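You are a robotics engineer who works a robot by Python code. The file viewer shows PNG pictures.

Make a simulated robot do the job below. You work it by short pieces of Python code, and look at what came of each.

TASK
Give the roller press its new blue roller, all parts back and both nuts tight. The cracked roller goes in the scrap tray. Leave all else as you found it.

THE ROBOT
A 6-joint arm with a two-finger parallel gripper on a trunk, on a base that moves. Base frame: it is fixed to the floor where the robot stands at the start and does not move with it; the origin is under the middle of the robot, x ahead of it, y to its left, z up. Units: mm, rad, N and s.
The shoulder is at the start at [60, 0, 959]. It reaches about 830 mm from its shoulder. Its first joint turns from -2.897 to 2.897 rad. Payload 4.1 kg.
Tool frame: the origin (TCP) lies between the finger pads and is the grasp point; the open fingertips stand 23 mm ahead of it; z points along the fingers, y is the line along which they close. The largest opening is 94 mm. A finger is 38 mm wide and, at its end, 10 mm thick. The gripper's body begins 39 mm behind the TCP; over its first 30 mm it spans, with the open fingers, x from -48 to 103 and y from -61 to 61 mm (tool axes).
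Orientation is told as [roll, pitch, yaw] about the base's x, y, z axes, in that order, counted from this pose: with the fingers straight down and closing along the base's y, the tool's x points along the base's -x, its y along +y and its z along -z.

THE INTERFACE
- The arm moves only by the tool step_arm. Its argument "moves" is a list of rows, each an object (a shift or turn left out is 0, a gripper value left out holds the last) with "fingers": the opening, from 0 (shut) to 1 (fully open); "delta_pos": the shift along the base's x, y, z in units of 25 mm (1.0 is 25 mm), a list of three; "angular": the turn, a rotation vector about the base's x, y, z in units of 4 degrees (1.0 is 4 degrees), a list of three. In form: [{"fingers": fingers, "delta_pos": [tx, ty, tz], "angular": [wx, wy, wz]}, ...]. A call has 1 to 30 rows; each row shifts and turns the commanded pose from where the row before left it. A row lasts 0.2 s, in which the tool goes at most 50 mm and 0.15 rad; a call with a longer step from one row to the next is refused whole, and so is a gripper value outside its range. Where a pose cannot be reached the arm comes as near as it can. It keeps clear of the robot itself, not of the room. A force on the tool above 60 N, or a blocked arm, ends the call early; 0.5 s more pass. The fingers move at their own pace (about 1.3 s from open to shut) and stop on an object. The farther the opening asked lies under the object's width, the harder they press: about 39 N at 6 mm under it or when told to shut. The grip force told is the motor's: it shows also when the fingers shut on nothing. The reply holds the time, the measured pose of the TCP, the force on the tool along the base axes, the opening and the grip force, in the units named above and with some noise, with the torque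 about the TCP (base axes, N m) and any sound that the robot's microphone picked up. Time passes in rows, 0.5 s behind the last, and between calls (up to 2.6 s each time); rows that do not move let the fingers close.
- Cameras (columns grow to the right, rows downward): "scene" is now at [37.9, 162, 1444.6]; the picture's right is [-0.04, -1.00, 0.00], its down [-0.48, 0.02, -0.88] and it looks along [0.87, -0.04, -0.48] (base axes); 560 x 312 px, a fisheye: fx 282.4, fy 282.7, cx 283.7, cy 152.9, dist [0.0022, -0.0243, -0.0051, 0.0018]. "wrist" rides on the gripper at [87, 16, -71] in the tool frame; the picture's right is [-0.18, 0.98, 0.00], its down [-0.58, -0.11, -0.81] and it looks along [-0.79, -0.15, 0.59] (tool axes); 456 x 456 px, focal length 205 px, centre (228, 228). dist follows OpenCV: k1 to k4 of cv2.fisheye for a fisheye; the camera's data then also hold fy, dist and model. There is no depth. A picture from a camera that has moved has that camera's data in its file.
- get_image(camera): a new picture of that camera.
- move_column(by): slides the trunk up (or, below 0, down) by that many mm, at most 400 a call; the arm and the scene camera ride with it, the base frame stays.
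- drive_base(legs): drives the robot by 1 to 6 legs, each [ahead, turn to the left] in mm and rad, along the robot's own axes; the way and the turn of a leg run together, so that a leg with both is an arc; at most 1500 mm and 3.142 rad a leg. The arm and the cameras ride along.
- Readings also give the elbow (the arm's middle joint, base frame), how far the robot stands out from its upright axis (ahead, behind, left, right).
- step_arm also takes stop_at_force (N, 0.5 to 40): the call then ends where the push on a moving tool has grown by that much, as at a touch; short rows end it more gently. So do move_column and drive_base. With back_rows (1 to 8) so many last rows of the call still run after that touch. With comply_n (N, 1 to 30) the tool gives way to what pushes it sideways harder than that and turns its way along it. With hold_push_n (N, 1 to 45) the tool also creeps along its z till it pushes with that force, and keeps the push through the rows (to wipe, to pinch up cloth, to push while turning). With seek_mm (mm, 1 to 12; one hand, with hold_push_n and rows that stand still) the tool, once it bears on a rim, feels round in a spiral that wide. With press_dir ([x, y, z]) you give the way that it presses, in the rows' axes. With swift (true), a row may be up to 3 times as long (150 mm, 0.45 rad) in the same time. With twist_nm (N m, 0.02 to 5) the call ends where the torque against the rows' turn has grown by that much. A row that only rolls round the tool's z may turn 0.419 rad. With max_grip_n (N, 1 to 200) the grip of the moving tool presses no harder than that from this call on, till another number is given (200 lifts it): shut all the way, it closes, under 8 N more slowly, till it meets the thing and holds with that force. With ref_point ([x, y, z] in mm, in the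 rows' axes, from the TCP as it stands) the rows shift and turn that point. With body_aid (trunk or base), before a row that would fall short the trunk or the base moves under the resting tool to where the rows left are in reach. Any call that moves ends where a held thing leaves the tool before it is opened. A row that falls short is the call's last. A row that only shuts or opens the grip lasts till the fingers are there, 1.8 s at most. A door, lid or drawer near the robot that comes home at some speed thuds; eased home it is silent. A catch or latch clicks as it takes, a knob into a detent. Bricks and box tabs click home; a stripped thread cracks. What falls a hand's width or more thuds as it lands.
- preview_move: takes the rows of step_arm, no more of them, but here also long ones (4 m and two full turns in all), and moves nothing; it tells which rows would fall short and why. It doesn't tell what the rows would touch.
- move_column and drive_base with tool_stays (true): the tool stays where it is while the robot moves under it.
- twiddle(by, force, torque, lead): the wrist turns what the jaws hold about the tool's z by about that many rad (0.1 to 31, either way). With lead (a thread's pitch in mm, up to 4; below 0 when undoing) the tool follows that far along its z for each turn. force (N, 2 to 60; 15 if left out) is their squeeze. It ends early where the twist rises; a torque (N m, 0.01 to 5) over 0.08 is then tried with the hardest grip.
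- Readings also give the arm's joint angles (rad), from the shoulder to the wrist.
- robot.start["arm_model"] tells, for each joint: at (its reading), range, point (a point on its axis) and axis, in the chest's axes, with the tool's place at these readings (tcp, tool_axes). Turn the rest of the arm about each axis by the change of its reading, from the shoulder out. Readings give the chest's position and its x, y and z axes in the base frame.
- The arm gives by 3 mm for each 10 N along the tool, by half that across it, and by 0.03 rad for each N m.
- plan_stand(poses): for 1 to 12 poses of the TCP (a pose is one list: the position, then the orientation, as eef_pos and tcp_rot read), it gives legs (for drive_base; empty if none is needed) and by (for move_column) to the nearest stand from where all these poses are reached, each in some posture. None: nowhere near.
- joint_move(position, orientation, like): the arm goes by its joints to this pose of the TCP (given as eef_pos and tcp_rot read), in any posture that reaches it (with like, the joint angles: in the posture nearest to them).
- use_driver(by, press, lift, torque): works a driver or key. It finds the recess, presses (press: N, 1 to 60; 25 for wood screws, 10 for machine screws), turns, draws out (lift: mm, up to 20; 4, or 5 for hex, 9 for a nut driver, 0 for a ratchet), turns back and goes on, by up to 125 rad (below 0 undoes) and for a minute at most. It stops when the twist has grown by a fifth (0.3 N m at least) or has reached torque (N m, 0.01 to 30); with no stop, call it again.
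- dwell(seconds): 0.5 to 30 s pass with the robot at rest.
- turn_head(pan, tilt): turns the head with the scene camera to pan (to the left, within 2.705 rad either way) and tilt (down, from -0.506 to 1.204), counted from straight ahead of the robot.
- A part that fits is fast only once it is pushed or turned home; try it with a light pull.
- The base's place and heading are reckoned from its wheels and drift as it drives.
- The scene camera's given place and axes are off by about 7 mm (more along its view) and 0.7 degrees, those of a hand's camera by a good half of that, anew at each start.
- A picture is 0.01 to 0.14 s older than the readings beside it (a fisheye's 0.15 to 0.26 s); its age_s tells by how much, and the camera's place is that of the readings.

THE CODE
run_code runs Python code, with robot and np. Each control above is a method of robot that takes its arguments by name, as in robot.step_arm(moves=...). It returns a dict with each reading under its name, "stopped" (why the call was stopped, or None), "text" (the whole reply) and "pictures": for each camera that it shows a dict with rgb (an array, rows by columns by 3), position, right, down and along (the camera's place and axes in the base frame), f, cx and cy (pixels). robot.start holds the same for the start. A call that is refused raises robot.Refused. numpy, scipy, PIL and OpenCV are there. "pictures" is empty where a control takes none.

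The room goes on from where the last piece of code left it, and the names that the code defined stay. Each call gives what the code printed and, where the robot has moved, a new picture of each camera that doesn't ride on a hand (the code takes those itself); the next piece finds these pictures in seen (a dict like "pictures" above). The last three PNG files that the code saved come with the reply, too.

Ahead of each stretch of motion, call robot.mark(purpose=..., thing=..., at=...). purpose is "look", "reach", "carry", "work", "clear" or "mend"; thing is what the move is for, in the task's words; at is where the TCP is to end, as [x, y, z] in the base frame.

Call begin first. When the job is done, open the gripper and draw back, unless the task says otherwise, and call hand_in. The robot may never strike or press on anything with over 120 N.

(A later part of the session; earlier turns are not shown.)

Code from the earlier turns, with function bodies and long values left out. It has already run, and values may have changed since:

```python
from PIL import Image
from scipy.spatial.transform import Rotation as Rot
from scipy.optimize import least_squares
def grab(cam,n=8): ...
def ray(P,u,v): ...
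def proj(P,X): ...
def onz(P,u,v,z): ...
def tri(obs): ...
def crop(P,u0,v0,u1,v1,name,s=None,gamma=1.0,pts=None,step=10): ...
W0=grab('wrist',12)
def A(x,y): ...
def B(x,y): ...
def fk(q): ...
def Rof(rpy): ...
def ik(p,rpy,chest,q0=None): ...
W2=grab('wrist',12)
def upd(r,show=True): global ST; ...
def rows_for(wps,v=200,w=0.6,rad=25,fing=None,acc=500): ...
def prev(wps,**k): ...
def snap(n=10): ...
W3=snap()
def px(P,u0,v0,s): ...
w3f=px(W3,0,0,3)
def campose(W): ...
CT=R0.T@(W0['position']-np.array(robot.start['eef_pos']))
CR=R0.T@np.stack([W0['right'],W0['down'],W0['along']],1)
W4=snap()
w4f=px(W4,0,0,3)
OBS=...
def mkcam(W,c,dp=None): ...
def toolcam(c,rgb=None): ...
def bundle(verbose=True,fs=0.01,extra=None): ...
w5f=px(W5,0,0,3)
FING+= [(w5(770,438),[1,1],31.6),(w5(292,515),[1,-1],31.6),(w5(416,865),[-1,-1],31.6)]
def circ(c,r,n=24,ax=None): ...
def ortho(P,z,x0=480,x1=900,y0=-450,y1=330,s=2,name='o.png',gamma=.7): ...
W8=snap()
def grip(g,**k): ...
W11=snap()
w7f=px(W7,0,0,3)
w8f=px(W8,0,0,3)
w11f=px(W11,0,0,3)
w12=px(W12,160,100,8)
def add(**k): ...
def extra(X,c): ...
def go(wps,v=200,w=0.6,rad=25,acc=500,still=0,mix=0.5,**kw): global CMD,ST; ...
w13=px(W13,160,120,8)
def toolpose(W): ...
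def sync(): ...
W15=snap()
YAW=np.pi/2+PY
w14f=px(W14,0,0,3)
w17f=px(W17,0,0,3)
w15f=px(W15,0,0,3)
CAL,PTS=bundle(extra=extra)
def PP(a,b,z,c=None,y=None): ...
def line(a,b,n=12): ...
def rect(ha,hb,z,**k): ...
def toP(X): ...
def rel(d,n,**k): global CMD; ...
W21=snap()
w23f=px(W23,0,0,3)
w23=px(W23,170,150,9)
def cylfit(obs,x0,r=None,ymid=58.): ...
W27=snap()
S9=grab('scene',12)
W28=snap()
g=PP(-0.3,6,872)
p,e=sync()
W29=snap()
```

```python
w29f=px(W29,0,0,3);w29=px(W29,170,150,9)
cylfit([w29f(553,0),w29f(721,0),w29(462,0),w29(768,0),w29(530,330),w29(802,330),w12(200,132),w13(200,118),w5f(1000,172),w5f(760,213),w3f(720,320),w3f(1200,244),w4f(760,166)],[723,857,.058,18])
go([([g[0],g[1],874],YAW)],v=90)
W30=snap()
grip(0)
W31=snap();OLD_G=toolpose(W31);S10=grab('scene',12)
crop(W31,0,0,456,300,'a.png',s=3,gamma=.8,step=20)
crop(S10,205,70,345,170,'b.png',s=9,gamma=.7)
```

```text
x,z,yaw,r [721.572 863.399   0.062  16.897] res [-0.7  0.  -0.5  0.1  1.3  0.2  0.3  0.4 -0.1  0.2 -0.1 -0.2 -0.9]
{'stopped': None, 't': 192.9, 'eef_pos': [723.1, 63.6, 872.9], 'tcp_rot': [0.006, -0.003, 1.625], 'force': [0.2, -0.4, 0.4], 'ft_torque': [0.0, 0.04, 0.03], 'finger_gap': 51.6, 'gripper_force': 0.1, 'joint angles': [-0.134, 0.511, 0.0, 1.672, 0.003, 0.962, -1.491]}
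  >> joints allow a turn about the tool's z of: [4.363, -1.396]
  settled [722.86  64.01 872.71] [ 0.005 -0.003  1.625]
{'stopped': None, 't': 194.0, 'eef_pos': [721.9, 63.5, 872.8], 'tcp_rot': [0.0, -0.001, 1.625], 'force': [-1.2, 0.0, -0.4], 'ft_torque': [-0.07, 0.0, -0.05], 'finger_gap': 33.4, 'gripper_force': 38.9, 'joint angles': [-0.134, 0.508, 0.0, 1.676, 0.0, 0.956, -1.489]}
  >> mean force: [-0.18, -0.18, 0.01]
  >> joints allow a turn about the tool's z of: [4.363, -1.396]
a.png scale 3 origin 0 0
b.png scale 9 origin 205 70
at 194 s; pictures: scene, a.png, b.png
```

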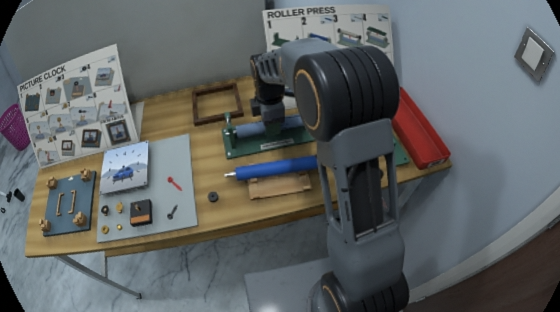

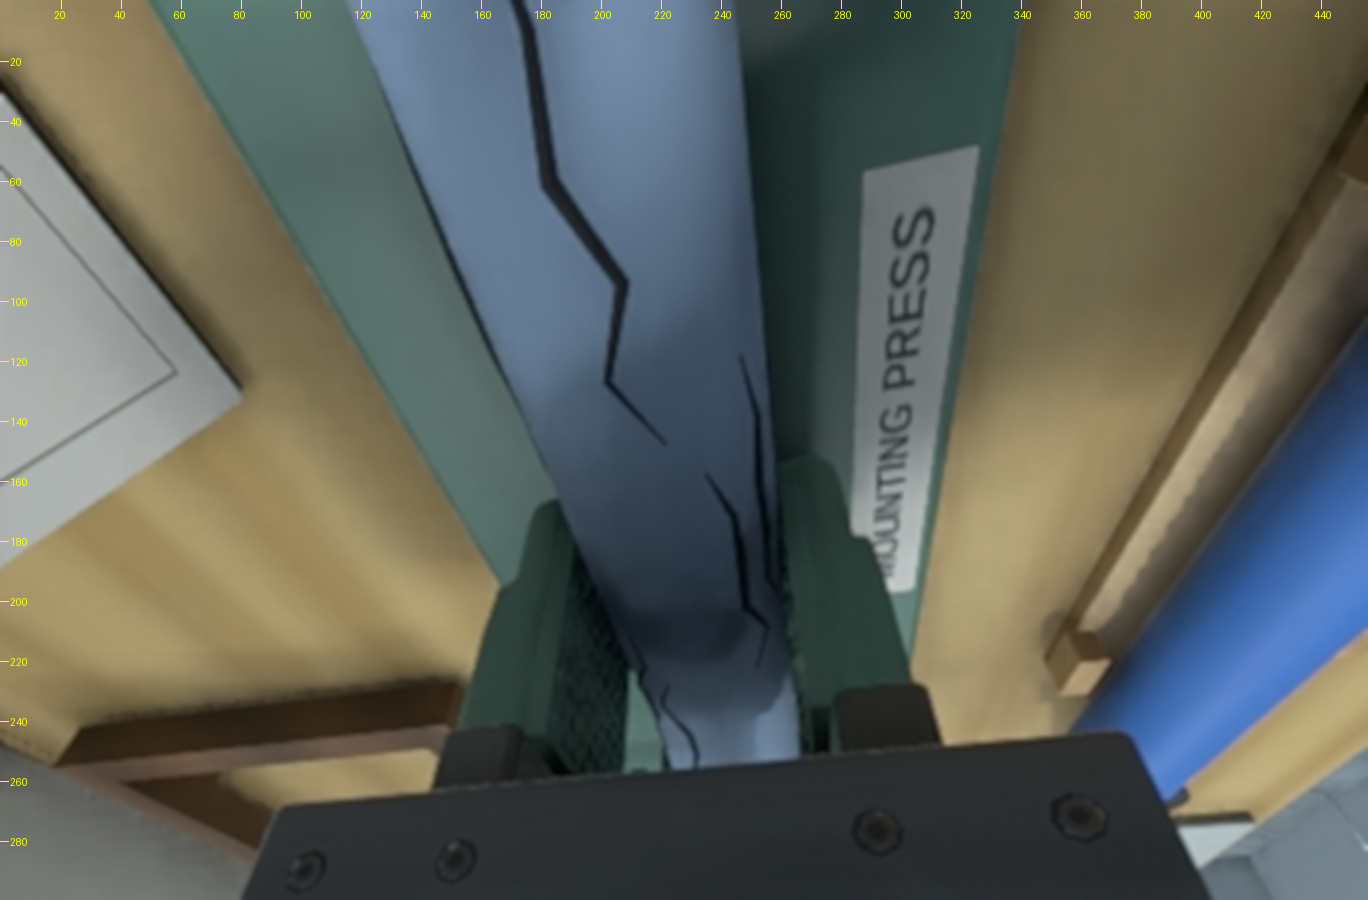

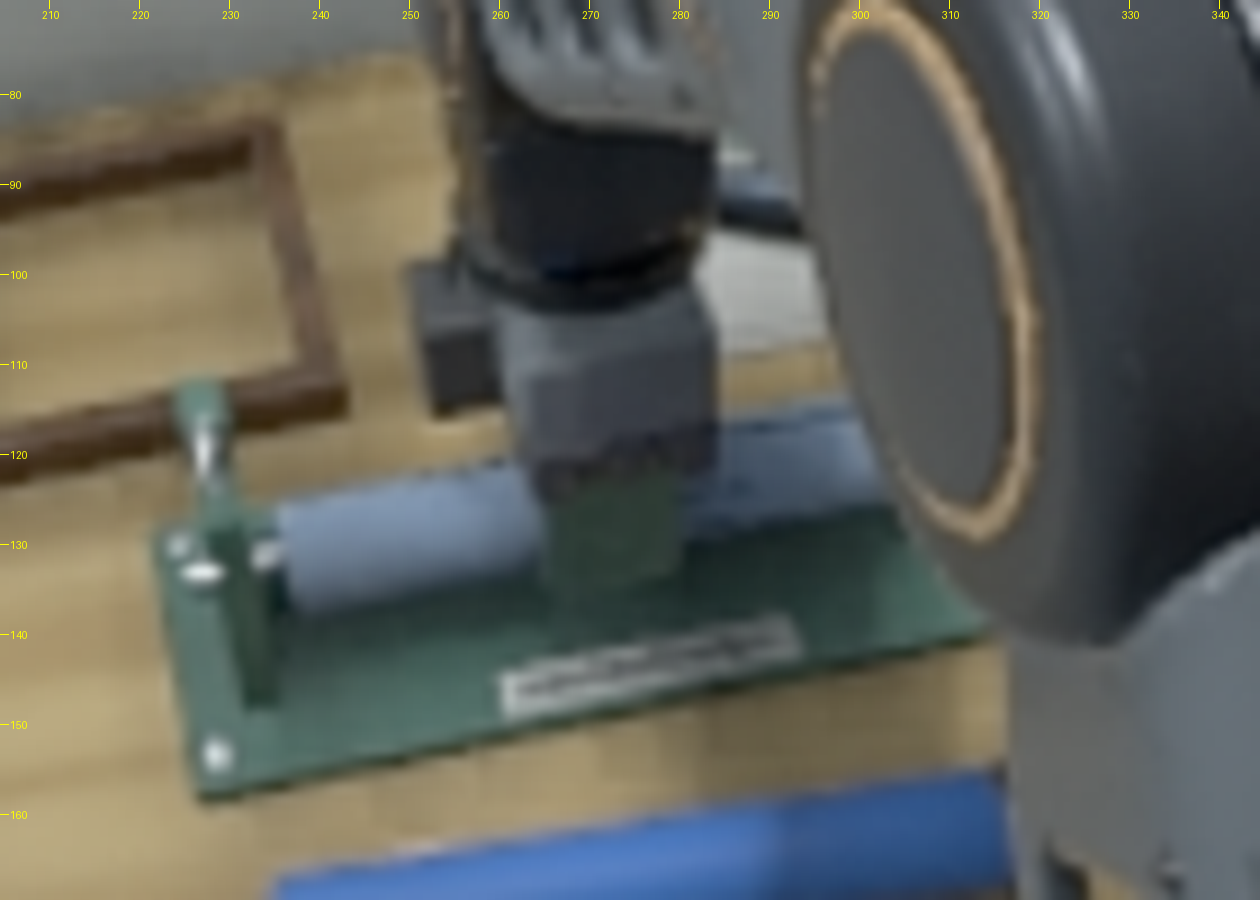

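```python
C0=mkcam(W0,CAL)
print('wall foot',onz(C0,145,0,0),onz(C0,170,62,0),onz(C0,195,125,0))
ims=[ortho(mkcam(W,CAL),858,x0=490,x1=850,y0=-450,y1=-250,s=2,name='o.png') for W in (W2,W3,W4,W21)]
Image.fromarray(np.hstack([np.array(i) for i in ims])).save('a.png')
crop(S10,380,70,470,190,'b.png',s=8,gamma=.8)
```

```text
wall foot [ 346.688 -449.678    0.   ] [ 533.219 -434.668    0.   ] [ 816.119 -414.014    0.   ]
b.png scale 8 origin 380 70
at 194 s; pictures: o.png, a.png, b.png
```

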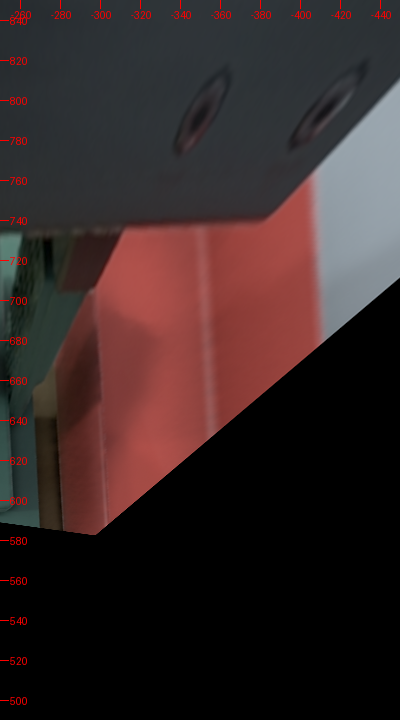

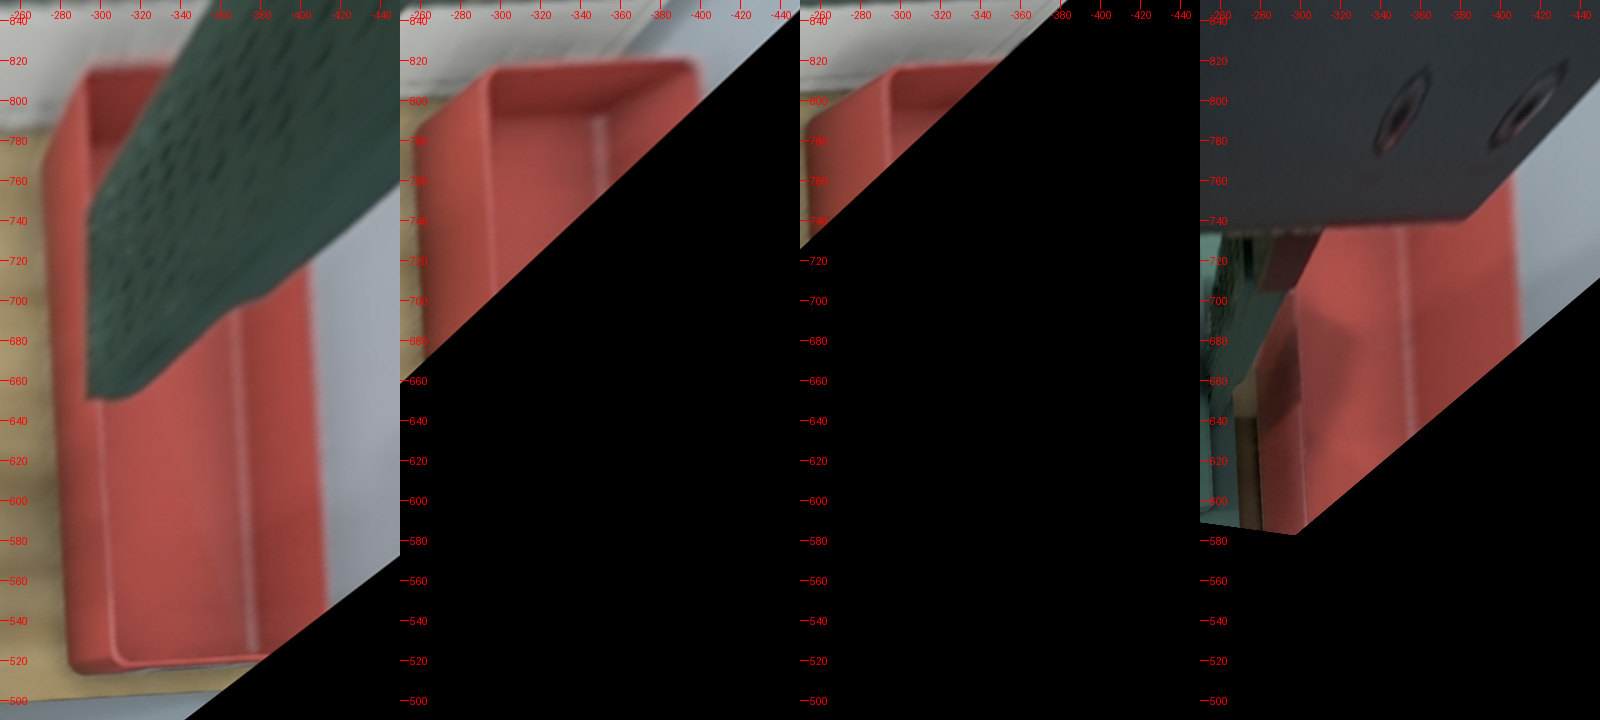

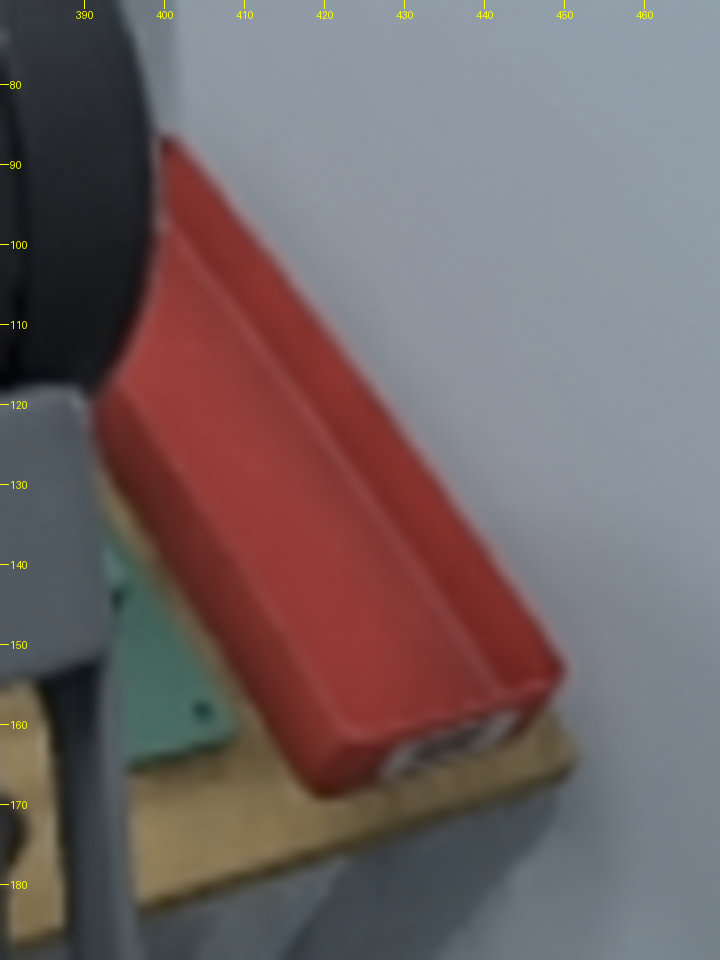

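```python
robot.mark(purpose='carry',thing='cracked roller',at=[675,-343,854])
r=rel([0,0,70],7)
W32=snap()
if not r['stopped'] and abs(r['force'][2])<9:
    go([([722.8,63.7,1002],YAW),([675,-342,995],0.12),([675,-342,905],0.053)],v=200,w=0.7,rad=25)
    W33=snap();S11=grab('scene',12)
    crop(W33,0,0,456,300,'a.png',s=3,gamma=.7,step=20)
    crop(S11,305,40,485,200,'b.png',s=7,gamma=.7)
```

```text
{'stopped': None, 't': 195.8, 'eef_pos': [723.3, 64.2, 942.6], 'tcp_rot': [0.0, -0.003, 1.625], 'force': [0.4, -0.8, -4.3], 'ft_torque': [0.03, 0.0, 0.0], 'finger_gap': 33.4, 'gripper_force': 39.1, 'joint angles': [-0.134, 0.421, 0.0, 1.587, 0.002, 1.134, -1.489]}
  >> joints allow a turn about the tool's z of: [4.363, -1.396]
{'stopped': None, 't': 199.4, 'eef_pos': [676.8, -342.6, 904.5], 'tcp_rot': [-0.001, 0.004, 0.059], 'force': [0.8, -0.3, -4.4], 'ft_torque': [-0.02, -0.03, -0.04], 'finger_gap': 33.4, 'gripper_force': 38.6, 'joint angles': [0.67, 0.675, 0.0, 1.295, -0.003, 1.176, -0.726]}
  >> joints allow a turn about the tool's z of: [3.665, -2.269]
  settled [ 676.126 -342.071  904.695] [-0.001  0.005  0.059]
a.png scale 3 origin 0 0
b.png scale 7 origin 305 40
at 199 s; pictures: scene, a.png, b.png
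```

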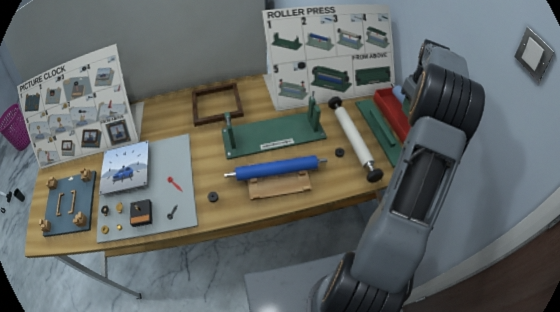

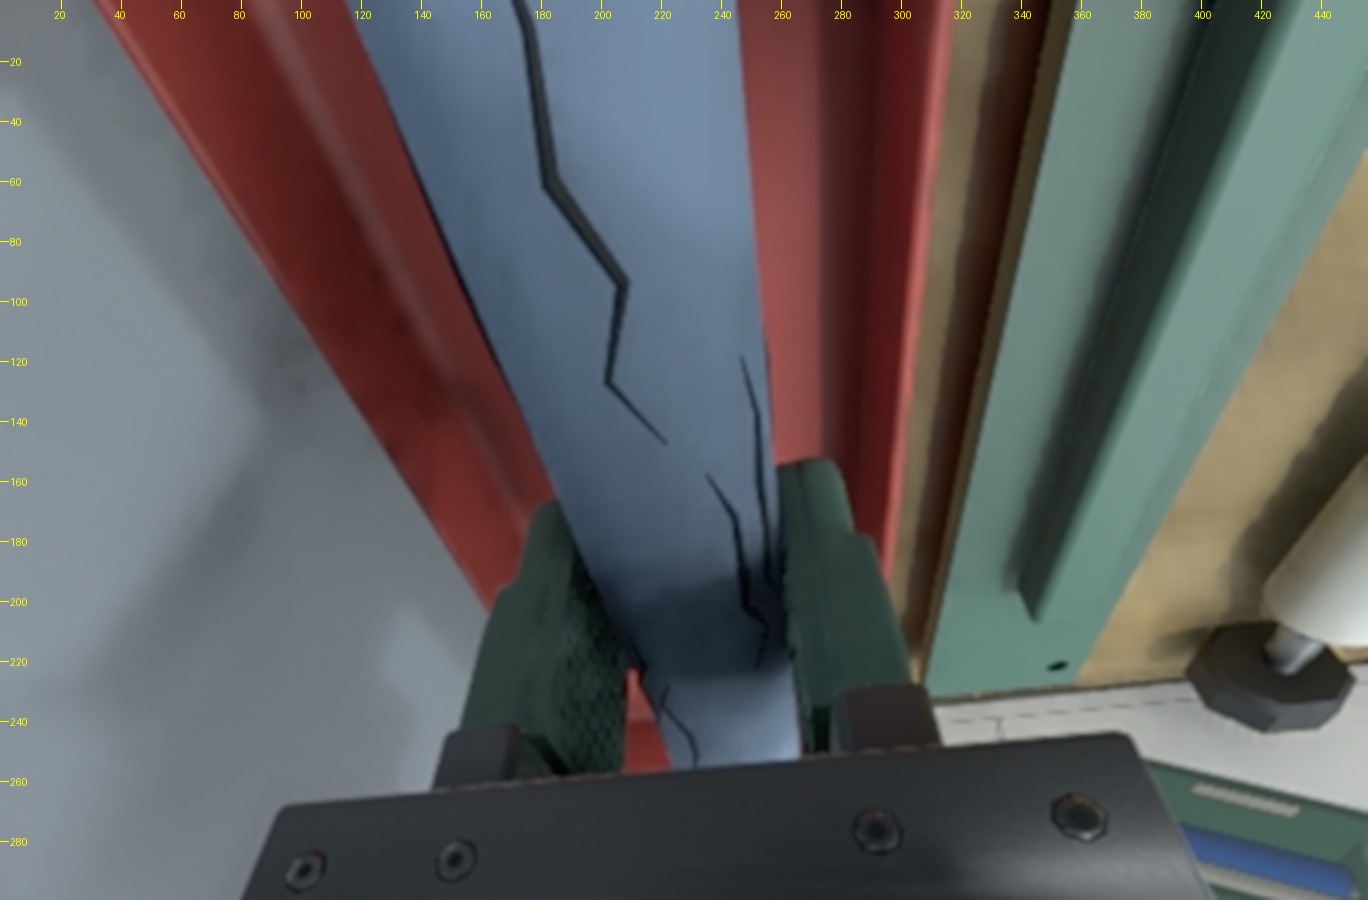

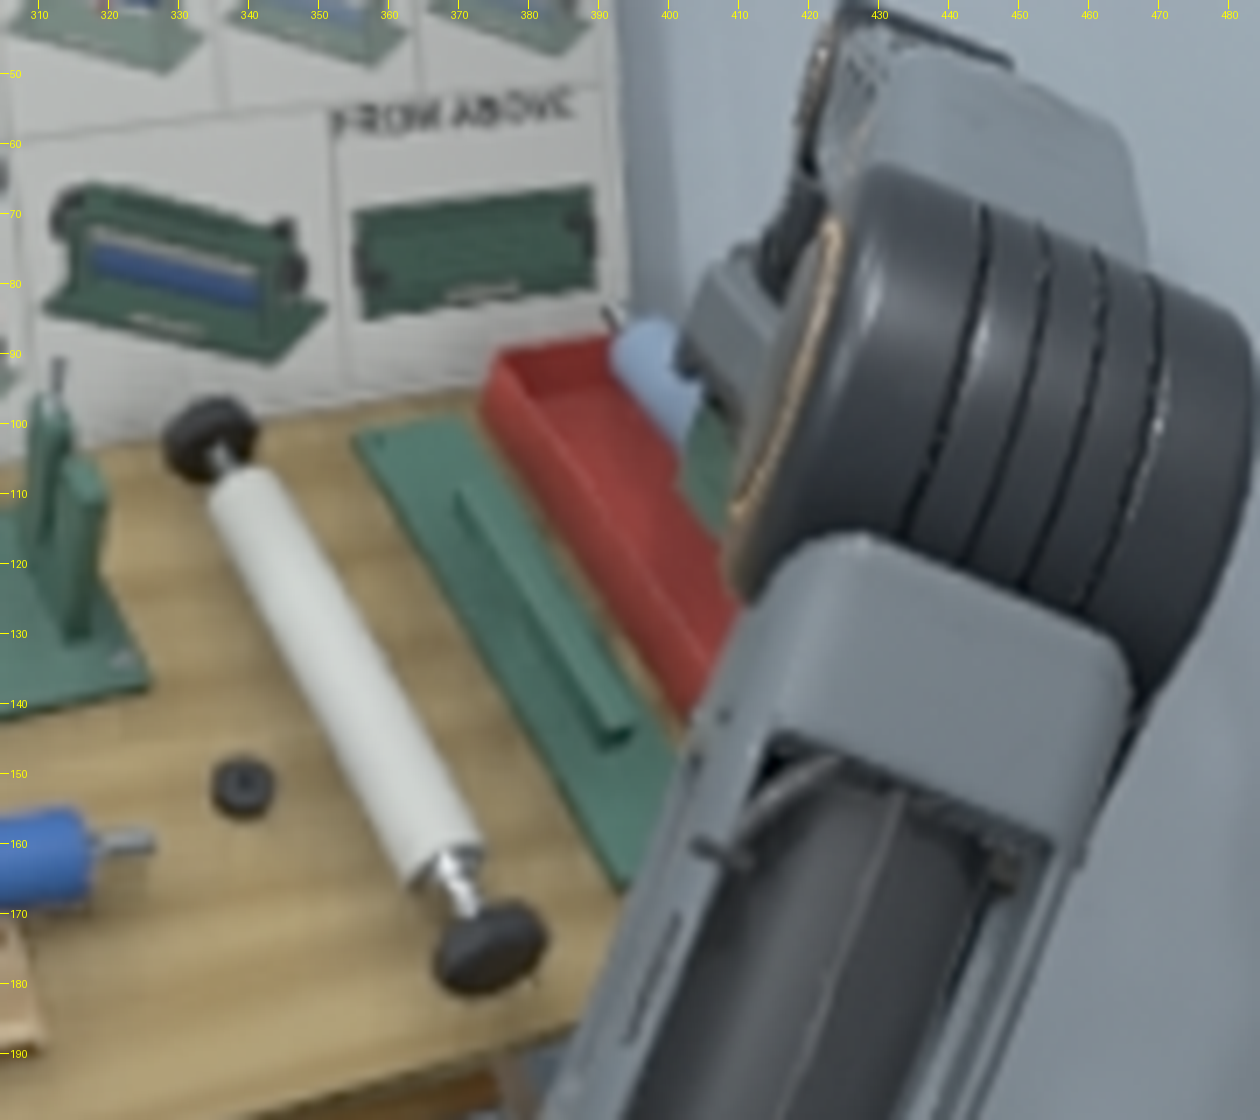

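```python
go([([675,-343,847],0.053)],v=24,stop_at_force=5)
W34=snap();S12=grab('scene',12)
crop(W34,0,0,456,300,'a.png',s=3,gamma=.7,step=20)
crop(S12,305,40,485,200,'b.png',s=7,gamma=.7)
```

```text
{'stopped': "stopped in row 13: the force on the tool changed by as much as was asked; the commanded pose now lies on the row's line, as far along as the tool got", 't': 202.7, 'eef_pos': [675.8, -343.0, 853.0], 'tcp_rot': [-0.002, 0.0, 0.051], 'force': [0.0, -0.4, -2.1], 'ft_torque': [-0.04, 0.07, 0.04], 'finger_gap': 33.4, 'gripper_force': 39.1, 'joint angles': [0.674, 0.74, 0.0, 1.346, -0.002, 1.054, -0.723]}
  >> joints allow a turn about the tool's z of: [3.665, -2.269]
  >> stopped in row 13: the force on the tool changed by as much as was asked; the commanded pose now lies on the row's line, as far along as the tool got
  settled [ 675.708 -343.574  853.474] [-0.002 -0.001  0.051]
a.png scale 3 origin 0 0
b.png scale 7 origin 305 40
at 203 s; pictures: scene, a.png, b.png
```

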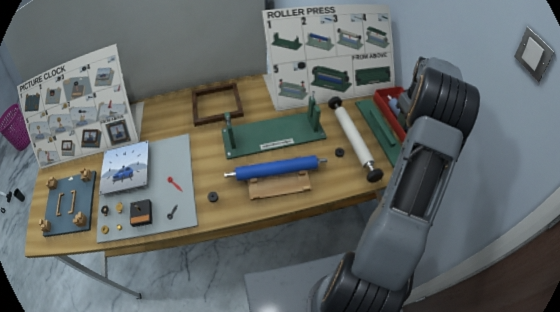

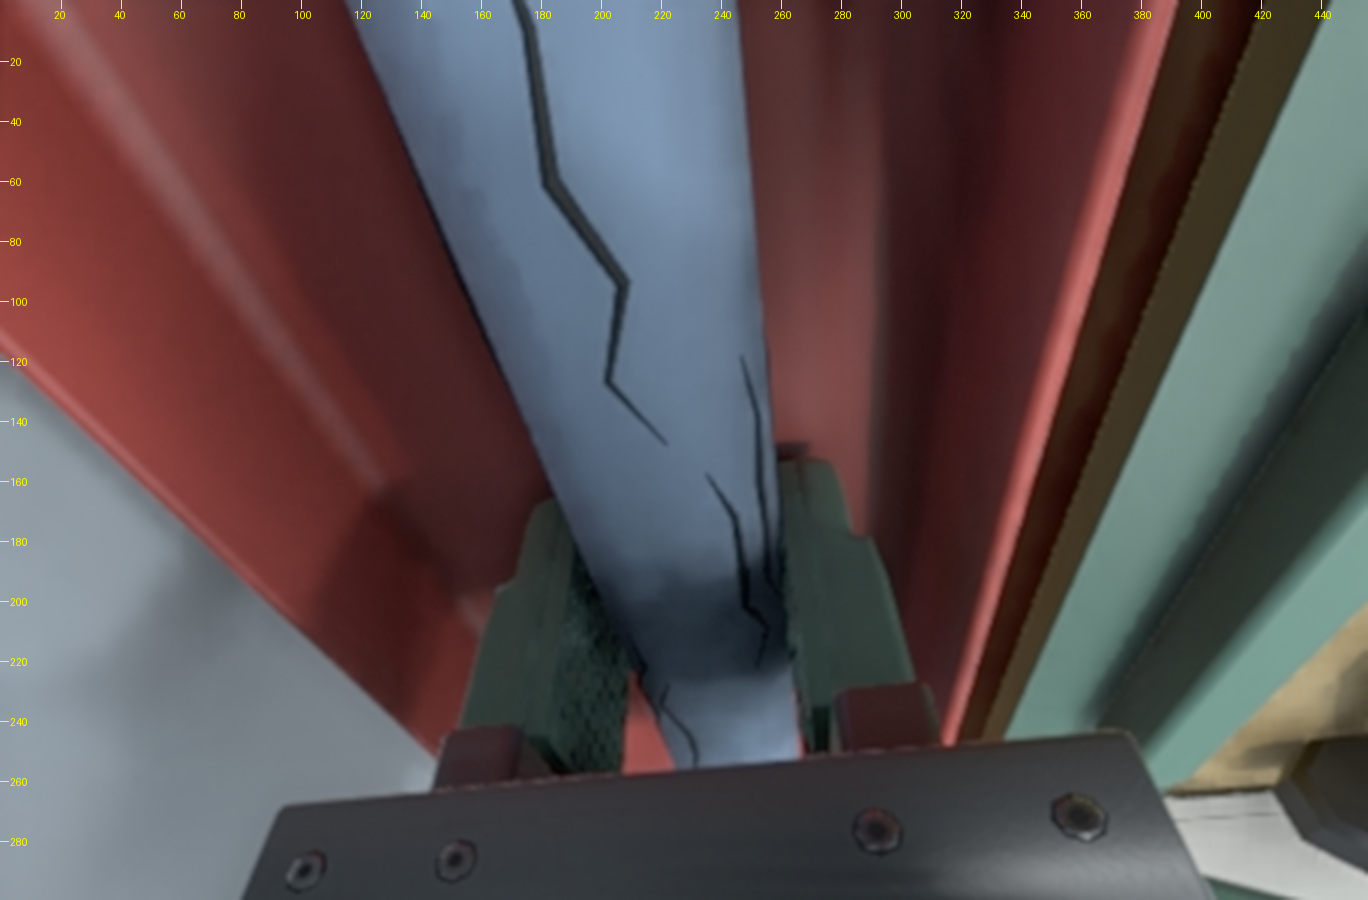

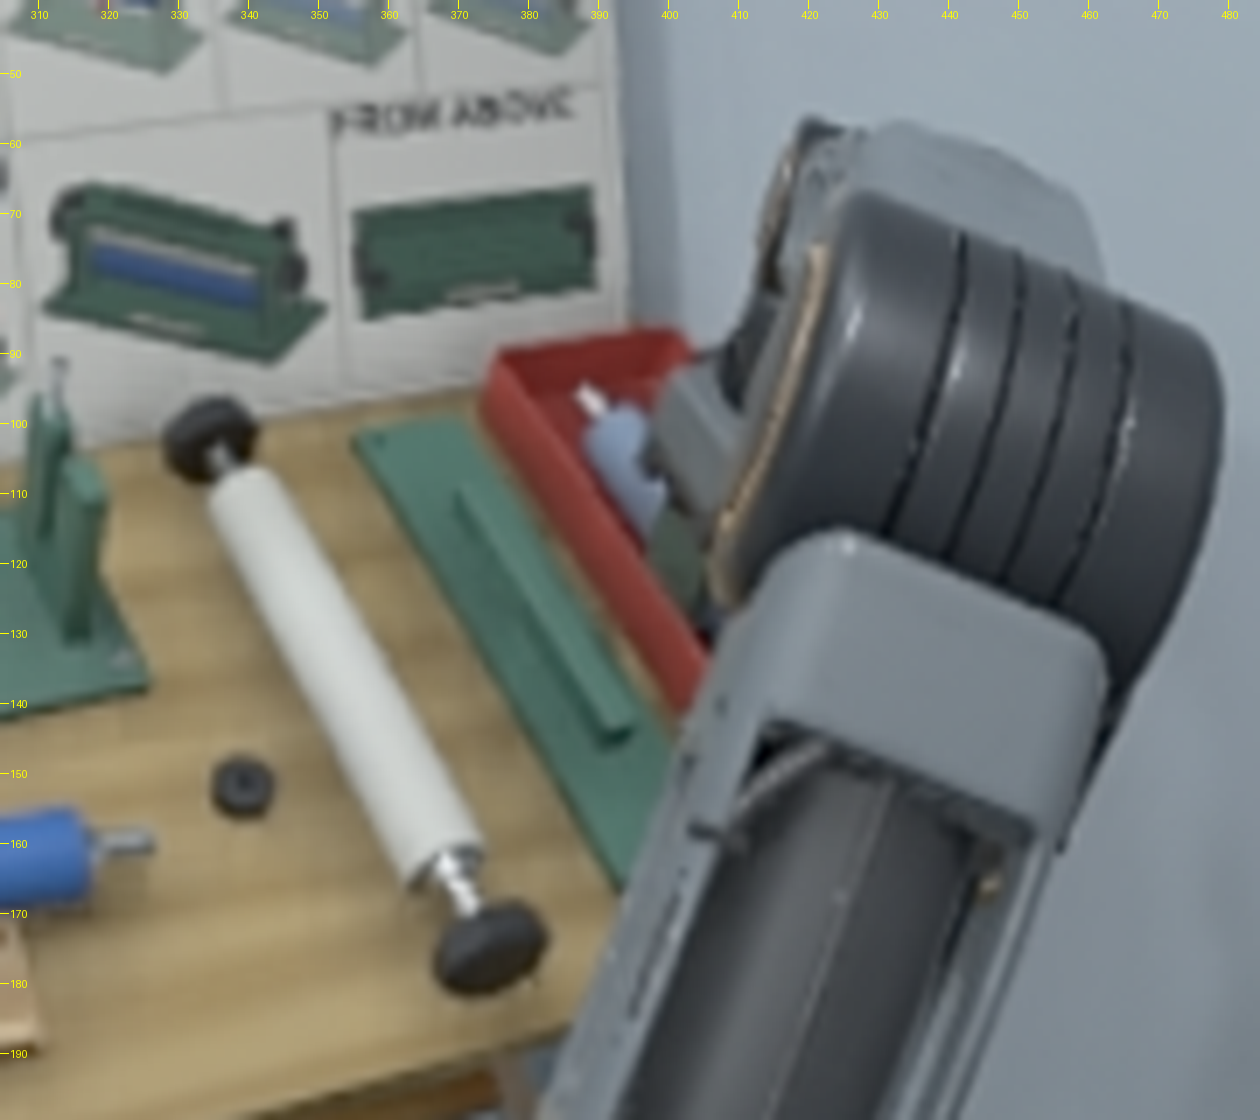

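```python
robot.mark(purpose='clear',thing='cracked roller',at=[675.7,-343.3,853])
grip(42)
def mkcam(W,c=None,dp=None):
    c=CAL if c is None else c
    p,e=toolpose(W);R=Rof(e)
    if dp is None: dp=W.get('dp')
    if dp is not None: p=p+dp[:3];R=Rot.from_rotvec(dp[3:]).as_matrix()@R
    Rc=R@CR@Rot.from_rotvec(c[3:6]).as_matrix()
    return dict(position=p+R@(CT+c[:3]),right=Rc[:,0],down=Rc[:,1],along=Rc[:,2],f=205*(1+c[6]),cx=227.5,cy=227.5,rgb=W['rgb'],p=p,R=R)
def bundle(verbose=True,fs=0.01,extra=extra):
    names=list(OBS);views=[]
    for n in names:
        for W,u,v in OBS[n]:
            if not any(W is V for V in views): views.append(W)
    X0=np.concatenate([tri(OBS[n])[0] for n in names]);nv=len(views)
    idx=[[(j,u,v) for j,n in enumerate(names) for W,u,v in OBS[n] if W is V] for V in views]
    def f(x):
        c=x[:10];D=x[10:10+6*nv].reshape(-1,6);X=x[10+6*nv:].reshape(-1,3)
        res=[c/np.array([3,3,3,.005,.005,.005,fs,1,1,.7]),(D/np.array([.55,.55,.55,.0018,.0018,.0018])).ravel()]
        for i,V in enumerate(views):
            a=np.array(idx[i]);res.append(((proj(mkcam(V,c,D[i]),X[a[:,0].astype(int)])-a[:,1:])/.35).ravel())
        T=toolcam(c)
        for (W,u,v),(sx,sy),g in FING: res.append((proj(T,[sx*(19+c[7]),sy*(g/2+c[8]),23+c[9]])[0]-[u,v])/.6)
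        if extra: res.append(extra(dict(zip(names,X)),c))
        return np.concatenate(res)
    s=least_squares(f,np.r_[CAL,np.zeros(6*nv),X0],x_scale='jac',loss='soft_l1')
    cov=np.linalg.inv(s.jac.T@s.jac);sd=np.sqrt(np.diag(cov))
    X=s.x[10+6*nv:].reshape(-1,3);SD=sd[10+6*nv:].reshape(-1,3)
    for i,V in enumerate(views): V['dp']=s.x[10+6*i:16+6*i]
    print('cost',s.cost,len(s.fun),len(s.x),'cal',s.x[:3],s.x[3:7]*1000,s.x[7:10],'sd',sd[:3],sd[3:7]*1000)
    for n,x,d in zip(names,X,SD):
        e=[np.abs(proj(mkcam(W,s.x[:10]),x)[0]-[u,v]).max() for W,u,v in OBS[n]]
        if verbose or max(e)>1.2: print(n,x.round(1),toP(x).round(1)[:2],d.round(1),'worst',round(max(e),1),int(np.argmax(e)))
    return s.x[:10],dict(zip(names,X))
w27f=px(W27,0,0,3)
add(lab1=[w23f(796,70),w29f(792,43)],lab3=[w23f(861,55),w29f(862,25)],lab4=[w23f(806,401),w29f(804,394)],lab2=[w23f(852,394),w29f(852,386)],screwL=w23(942,355),screwBL=[w14f(540,86),w23(437,418),w29(423,417)],
    studL=[w23(866,895),w29(870,907)],mat=[w23(446,757),w29(439,763)],nut2=[w23f(1056,620),w29f(1061,617)],sn2=w23f(58,269),nut1=w27f(1106,301),screwR=w27f(1102,610),upr=w27f(1171,634),
    signC=[w7f(370,373),w17f(412,239),w23f(411,230),w29f(394,217)],matF=[w15f(986,671),w17f(1141,646),w23f(1144,649),w29f(1151,647)])
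CAL,PTS=bundle()
bx=cylfit([w8f(1300,269),w8f(1300,506),w8f(1230,277),w8f(1200,513),w11f(300,70),w11f(500,197),w11f(800,150),w23f(1157,0),w23f(1330,0),w23f(977,535),w23f(1060,545),w29f(1146,0),w29f(1337,0),w29f(982,535),w29f(1066,545),w15f(277,0),w15f(365,205),w15f(20,318),w14f(1000,511)],[597,846,-.03,17],ymid=80)
crop(W8,300,80,440,180,'a.png',s=9,step=5);crop(W15,0,60,150,190,'b.png',s=8,step=5);crop(W11,260,0,350,70,'c.png',s=12,step=5)
```

```text
{'stopped': None, 't': 203.5, 'eef_pos': [675.1, -342.0, 853.8], 'tcp_rot': [-0.002, 0.0, 0.051], 'force': [0.3, -0.5, -0.4], 'ft_torque': [0.01, -0.04, -0.02], 'finger_gap': 42.2, 'gripper_force': 0.1, 'joint angles': [0.674, 0.738, 0.0, 1.349, -0.002, 1.052, -0.721]}
  >> mean force: [0.13, -0.12, -0.97]
  >> joints allow a turn about the tool's z of: [3.665, -2.269]
cost 61.21427069191297 407 199 cal [-2.979 -2.49   0.091] [-1.021 -4.215  0.237 -2.988] [-1.018  0.994  0.002] sd [0.579 0.273 0.851] [1.794 1.672 1.246 3.652]
nutR [747.8 -55.4 935.2] [  17.5 -114.7] [1.2 0.3 1.5] worst 0.5 0
screwR [687.9 -74.  832.3] [ -43.4 -129.8] [0.4 0.3 1. ] worst 0.6 5
corner [677.9 -83.4 825.4] [ -54.  -138.6] [0.6 0.4 1.6] worst 0.1 0
plateFR [704.5 -69.7 920.7] [ -26.7 -126.5] [0.4 0.3 1. ] worst 0.5 1
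lab1 [691.4  11.  830.9] [-35.  -45.2] [0.3 0.3 0.8] worst 0.4 0
lab2 [669.6 100.7 830.9] [-51.6  45.6] [0.3 0.3 0.8] worst 0.4 2
lab3 [674.7  10.1 830.9] [-51.7 -45.1] [0.3 0.3 0.8] worst 0.9 4
lab4 [685.9 101.8 830.9] [-35.1  45.8] [0.3 0.3 0.8] worst 0.7 1
sn1 [850.4 -55.9 889.8] [ 119.8 -121.3] [0.8 0.5 1.1] worst 0.2 2
sa1 [845.9 -56.4 882.2] [ 115.3 -121.4] [2.1 0.4 1.9] worst 0.1 0
studR [751.3 -56.  935.8] [  20.9 -115.6] [1.6 0.3 1.9] worst 0.2 0
sp1 [ 843.1 -235.5  859.6] [ 102.  -300.1] [1.4 1.2 1.5] worst 0.3 2
sp2 [ 852.7 -369.9  857.5] [ 103.8 -434.8] [3.  4.7 2.9] worst 0.2 3
sp3 [ 872.7 -359.9  905.7] [ 124.3 -426. ] [3.6 5.  2.5] worst 0.4 0
sp4 [ 833.6 -189.9  845.5] [  95.2 -254. ] [1.3 1.  1.5] worst 0.2 0
sp5 [ 846.5 -218.5  866.5] [ 106.4 -283.3] [1.3 1.1 1.4] worst 0.6 0
sp6 [847.9 -81.1 881.5] [ 115.9 -146.2] [0.8 0.5 1.1] worst 0.4 4
upr [700.1 -52.5 830.8] [ -30.1 -109. ] [0.4 0.3 0.9] worst 0.5 0
crack [705.7  67.8 861.4] [-17.4  10.8] [0.3 0.3 0.9] worst 0.4 1
screwL [673.  185.6 832.3] [-43.2 130.2] [0.5 0.4 1. ] worst 1.5 2
sn2 [855.9   8.9 904. ] [129.1 -56.8] [0.6 0.4 0.9] worst 0.3 1
mat [774.2 296.7 827.8] [ 64.4 235.2] [0.6 0.8 1.1] worst 0.3 3
nut1 [ 618.9 -100.8  834.2] [-113.9 -152.5] [0.4 0.4 0.9] worst 0.1 1
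uprL [686.7 176.2 831.9] [-30. 120.] [0.9 0.4 2.3] worst 0.1 0
nutL [698.1 172.2 936.4] [-18.9 115.4] [1.5 0.4 1.9] worst 0.0 0
studL [698.8 172.1 939.4] [-18.2 115.3] [0.4 0.3 0.8] worst 0.3 2
plateBL [742.7 185.4 922.2] [ 26.4 126. ] [0.4 0.4 0.8] worst 0.3 3
nut2 [552.2 237.6 833.6] [-160.7  189.3] [0.5 1.2 1.4] worst 0.2 2
screwBL [758.9 190.3 832.5] [ 42.9 129.9] [0.5 0.6 1.2] worst 0.4 1
signC [809.6  32.6 825.3] [ 84.2 -30.4] [0.5 0.5 1.4] worst 0.5 0
matF [483.1 285.4 822.3] [-226.9  241. ] [2.1 3.8 2.8] worst 0.3 1
x,z,yaw,r [593.695 845.755  -0.012  16.481] res [ 1.1 -0.1  0.8  0.1  0.4  0.6  1.   0.7 -0.4  0.4 -1.2  3.7 -0.5 -0.4 -0.9  0.7  0.5  0.  -6.5]
a.png scale 9 origin 300 80
b.png scale 8 origin 0 60
c.png scale 12 origin 260 0
at 204 s; pictures: scene, a.png, b.png, c.png
```

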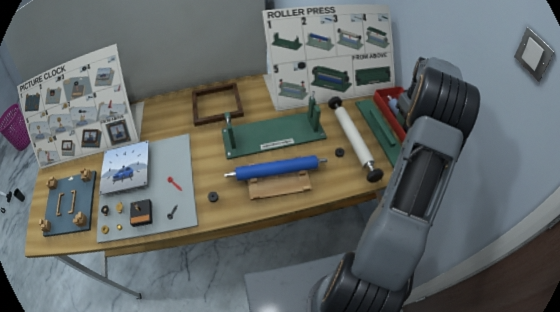

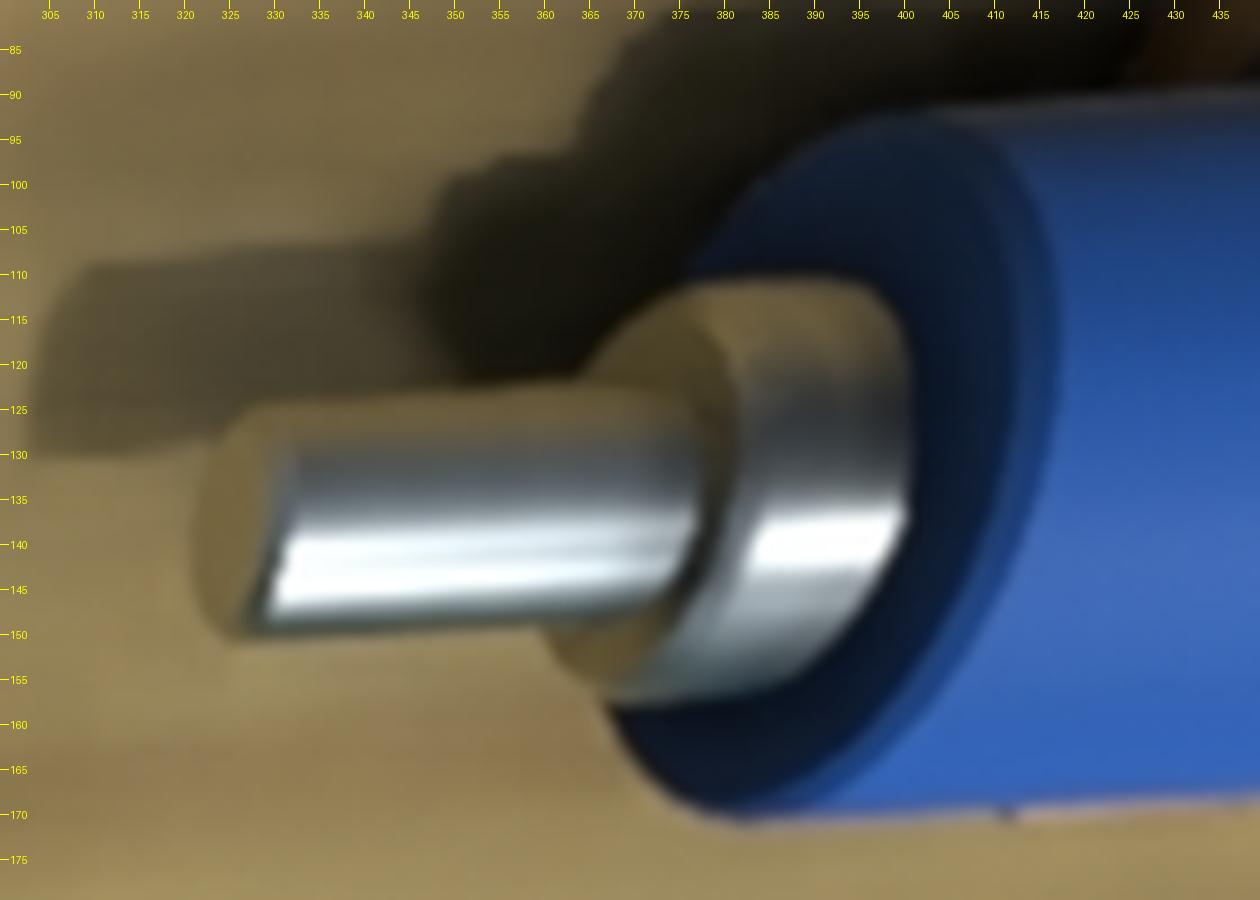

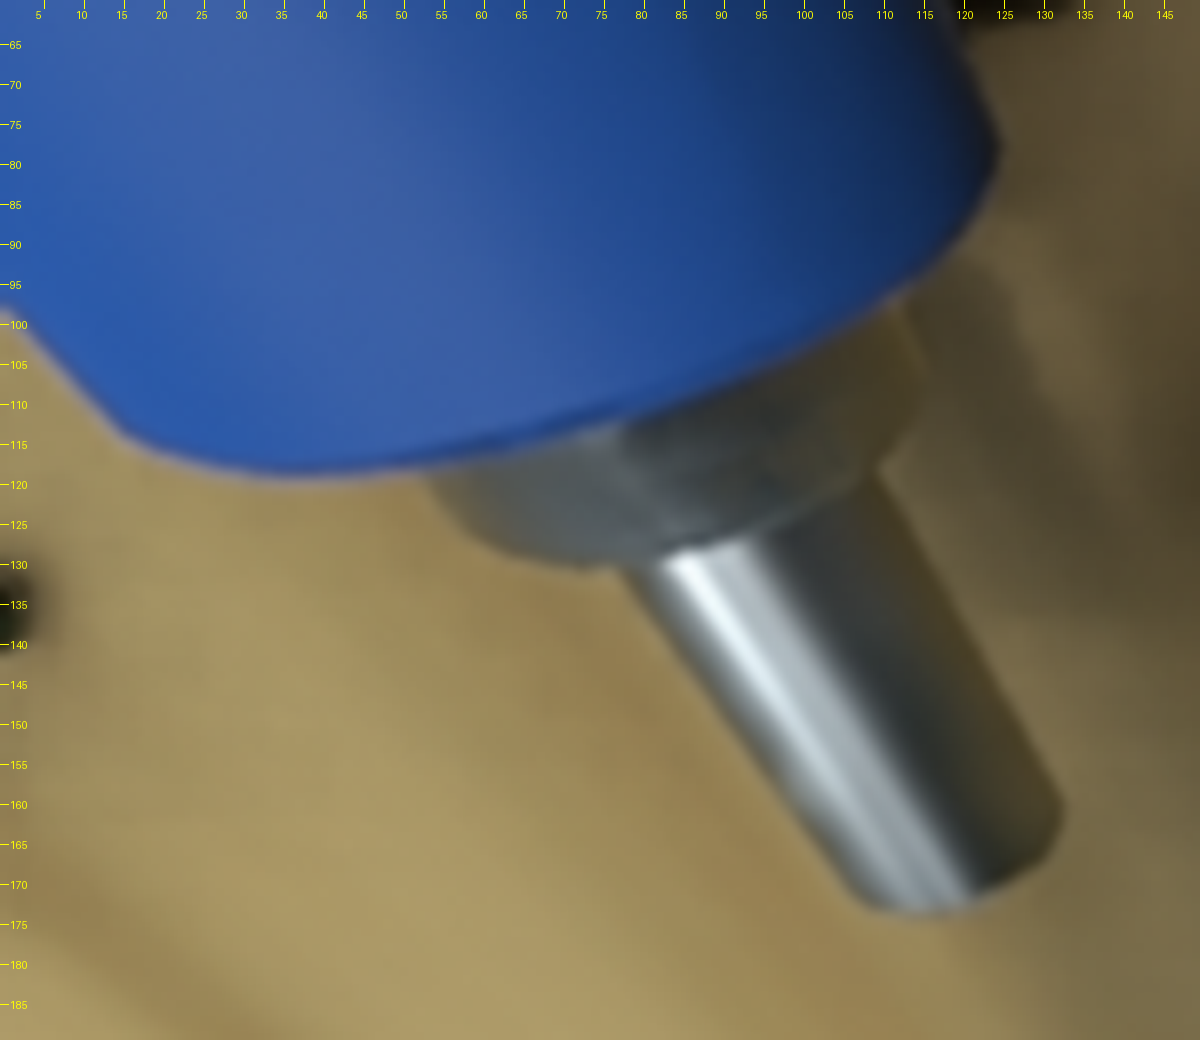

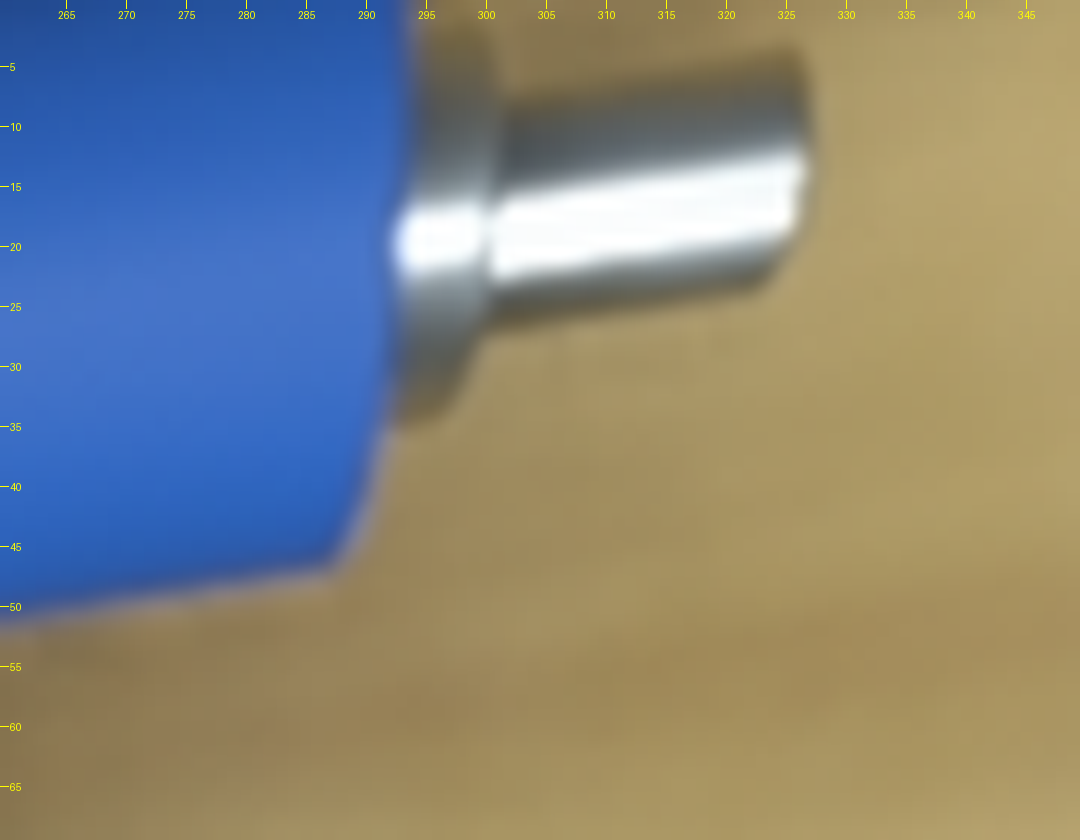

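```python
w8=px(W8,300,80,9);w15=px(W15,0,60,8);w11b=px(W11,260,0,12)
sil=[w8(1200,88),w8(1200,797),w8(950,103),w8(800,821),w11f(300,70),w11f(500,197),w11b(100,610),w11b(300,578),w23f(1157,0),w23f(1330,0),w23f(977,535),w23f(1060,545),w29f(1337,0),w29f(982,535),w29f(1066,545),w15f(277,0),w15(965,55),w15(60,365)]
sils=[w8(300,398),w8(550,380),w8(300,638),w8(520,628),w15(700,682),w15(820,855),w15(900,505),w15(1040,755),w11b(650,68),w11b(650,312)]
rim=[(w8(1060,320),-1,0),(w8(1035,490),-1,0),(w8(950,680),-1,0),(w8(1035,190),-1,0),(w15(400,468),1,0),(w15(700,392),1,0),(w15(940,260),1,0),(w11b(410,100),1,0),(w11b(385,430),1,0),(w11f(158,140),-1,0),(w11f(190,203),-1,0),
     (w8(740,420),-1,1),(w8(700,600),-1,1),(w8(555,668),-1,1),(w8(620,322),-1,1),(w15(580,569),1,1),(w15(490,548),1,1),(w15(900,440),1,1),(w11b(503,80),1,1),(w11b(475,365),1,1),
     (w8(190,530),-1,2),(w8(280,520),-1,2),(w15(930,914),1,2),(w15(1020,875),1,2),(w11b(812,130),1,2),(w11b(793,250),1,2)]
def rollcirc(x,s,k,n=200):
    c=np.array([x[0],x[1],x[2]]);a=np.array([-np.sin(x[3]),np.cos(x[3]),0]);b=np.array([np.cos(x[3]),np.sin(x[3]),0]);t=np.linspace(0,2*np.pi,n)[:,None]
    return c+s*x[4+k]*a+[16.8,x[7],4.8][k]*(np.cos(t)*b+np.sin(t)*np.array([0,0,1]))
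def f(x):
    c=x[:3];a=np.array([-np.sin(x[3]),np.cos(x[3]),0]);res=[]
    for L,rr in ((sil,17),(sils,5)):
        for W,u,v in L:
            P=mkcam(W);n=np.cross(ray(P,u,v),a);res.append(abs((P['position']-c)@n)/np.linalg.norm(n)-rr)
    for (W,u,v),s,k in rim:
        P=mkcam(W);Q=rollcirc(x,s,k,1500)-P['position'];res.append(np.linalg.norm(np.cross(Q,ray(P,u,v)),axis=1).min())
    return res
s=least_squares(f,[594,80,845,-.015,100,107,131,9]);BL=s.x;print(BL,s.fun.round(1))
pts=np.vstack([rollcirc(BL,s_,k,30) for s_ in (-1,1) for k in range(3)])
crop(mkcam(W8),300,80,440,180,'a.png',s=6,step=10,pts=pts);crop(mkcam(W15),0,60,150,190,'b.png',s=5,step=10,pts=pts[90:]);crop(mkcam(W11),20,0,350,90,'c.png',s=4,step=10,pts=pts)
```

```text
[593.897  76.373 844.807  -0.017 103.137 108.556 129.258  10.066] [-0.   0.1  0.1  0.1 -0.3  0.1  0.8  0.7 -0.1 -0.4 -1.2 -0.6 -0.5 -2.  -0.3  0.4  0.1 -0.5  1.1  1.1  0.9  1.1  0.5  0.7  1.3  1.2  0.1  1.6  1.2
  1.2  1.3  1.2  1.7  4.1  0.3  0.1  0.7  0.9  0.8  1.7  1.5  0.4  0.4  0.6  2.1  0.1  0.7  1.3  1.4  0.5  0.4  0.9  1.2  2. ]
a.png scale 6 origin 300 80
b.png scale 5 origin 0 60
c.png scale 4 origin 20 0
at 204 s; pictures: a.png, b.png, c.png
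```

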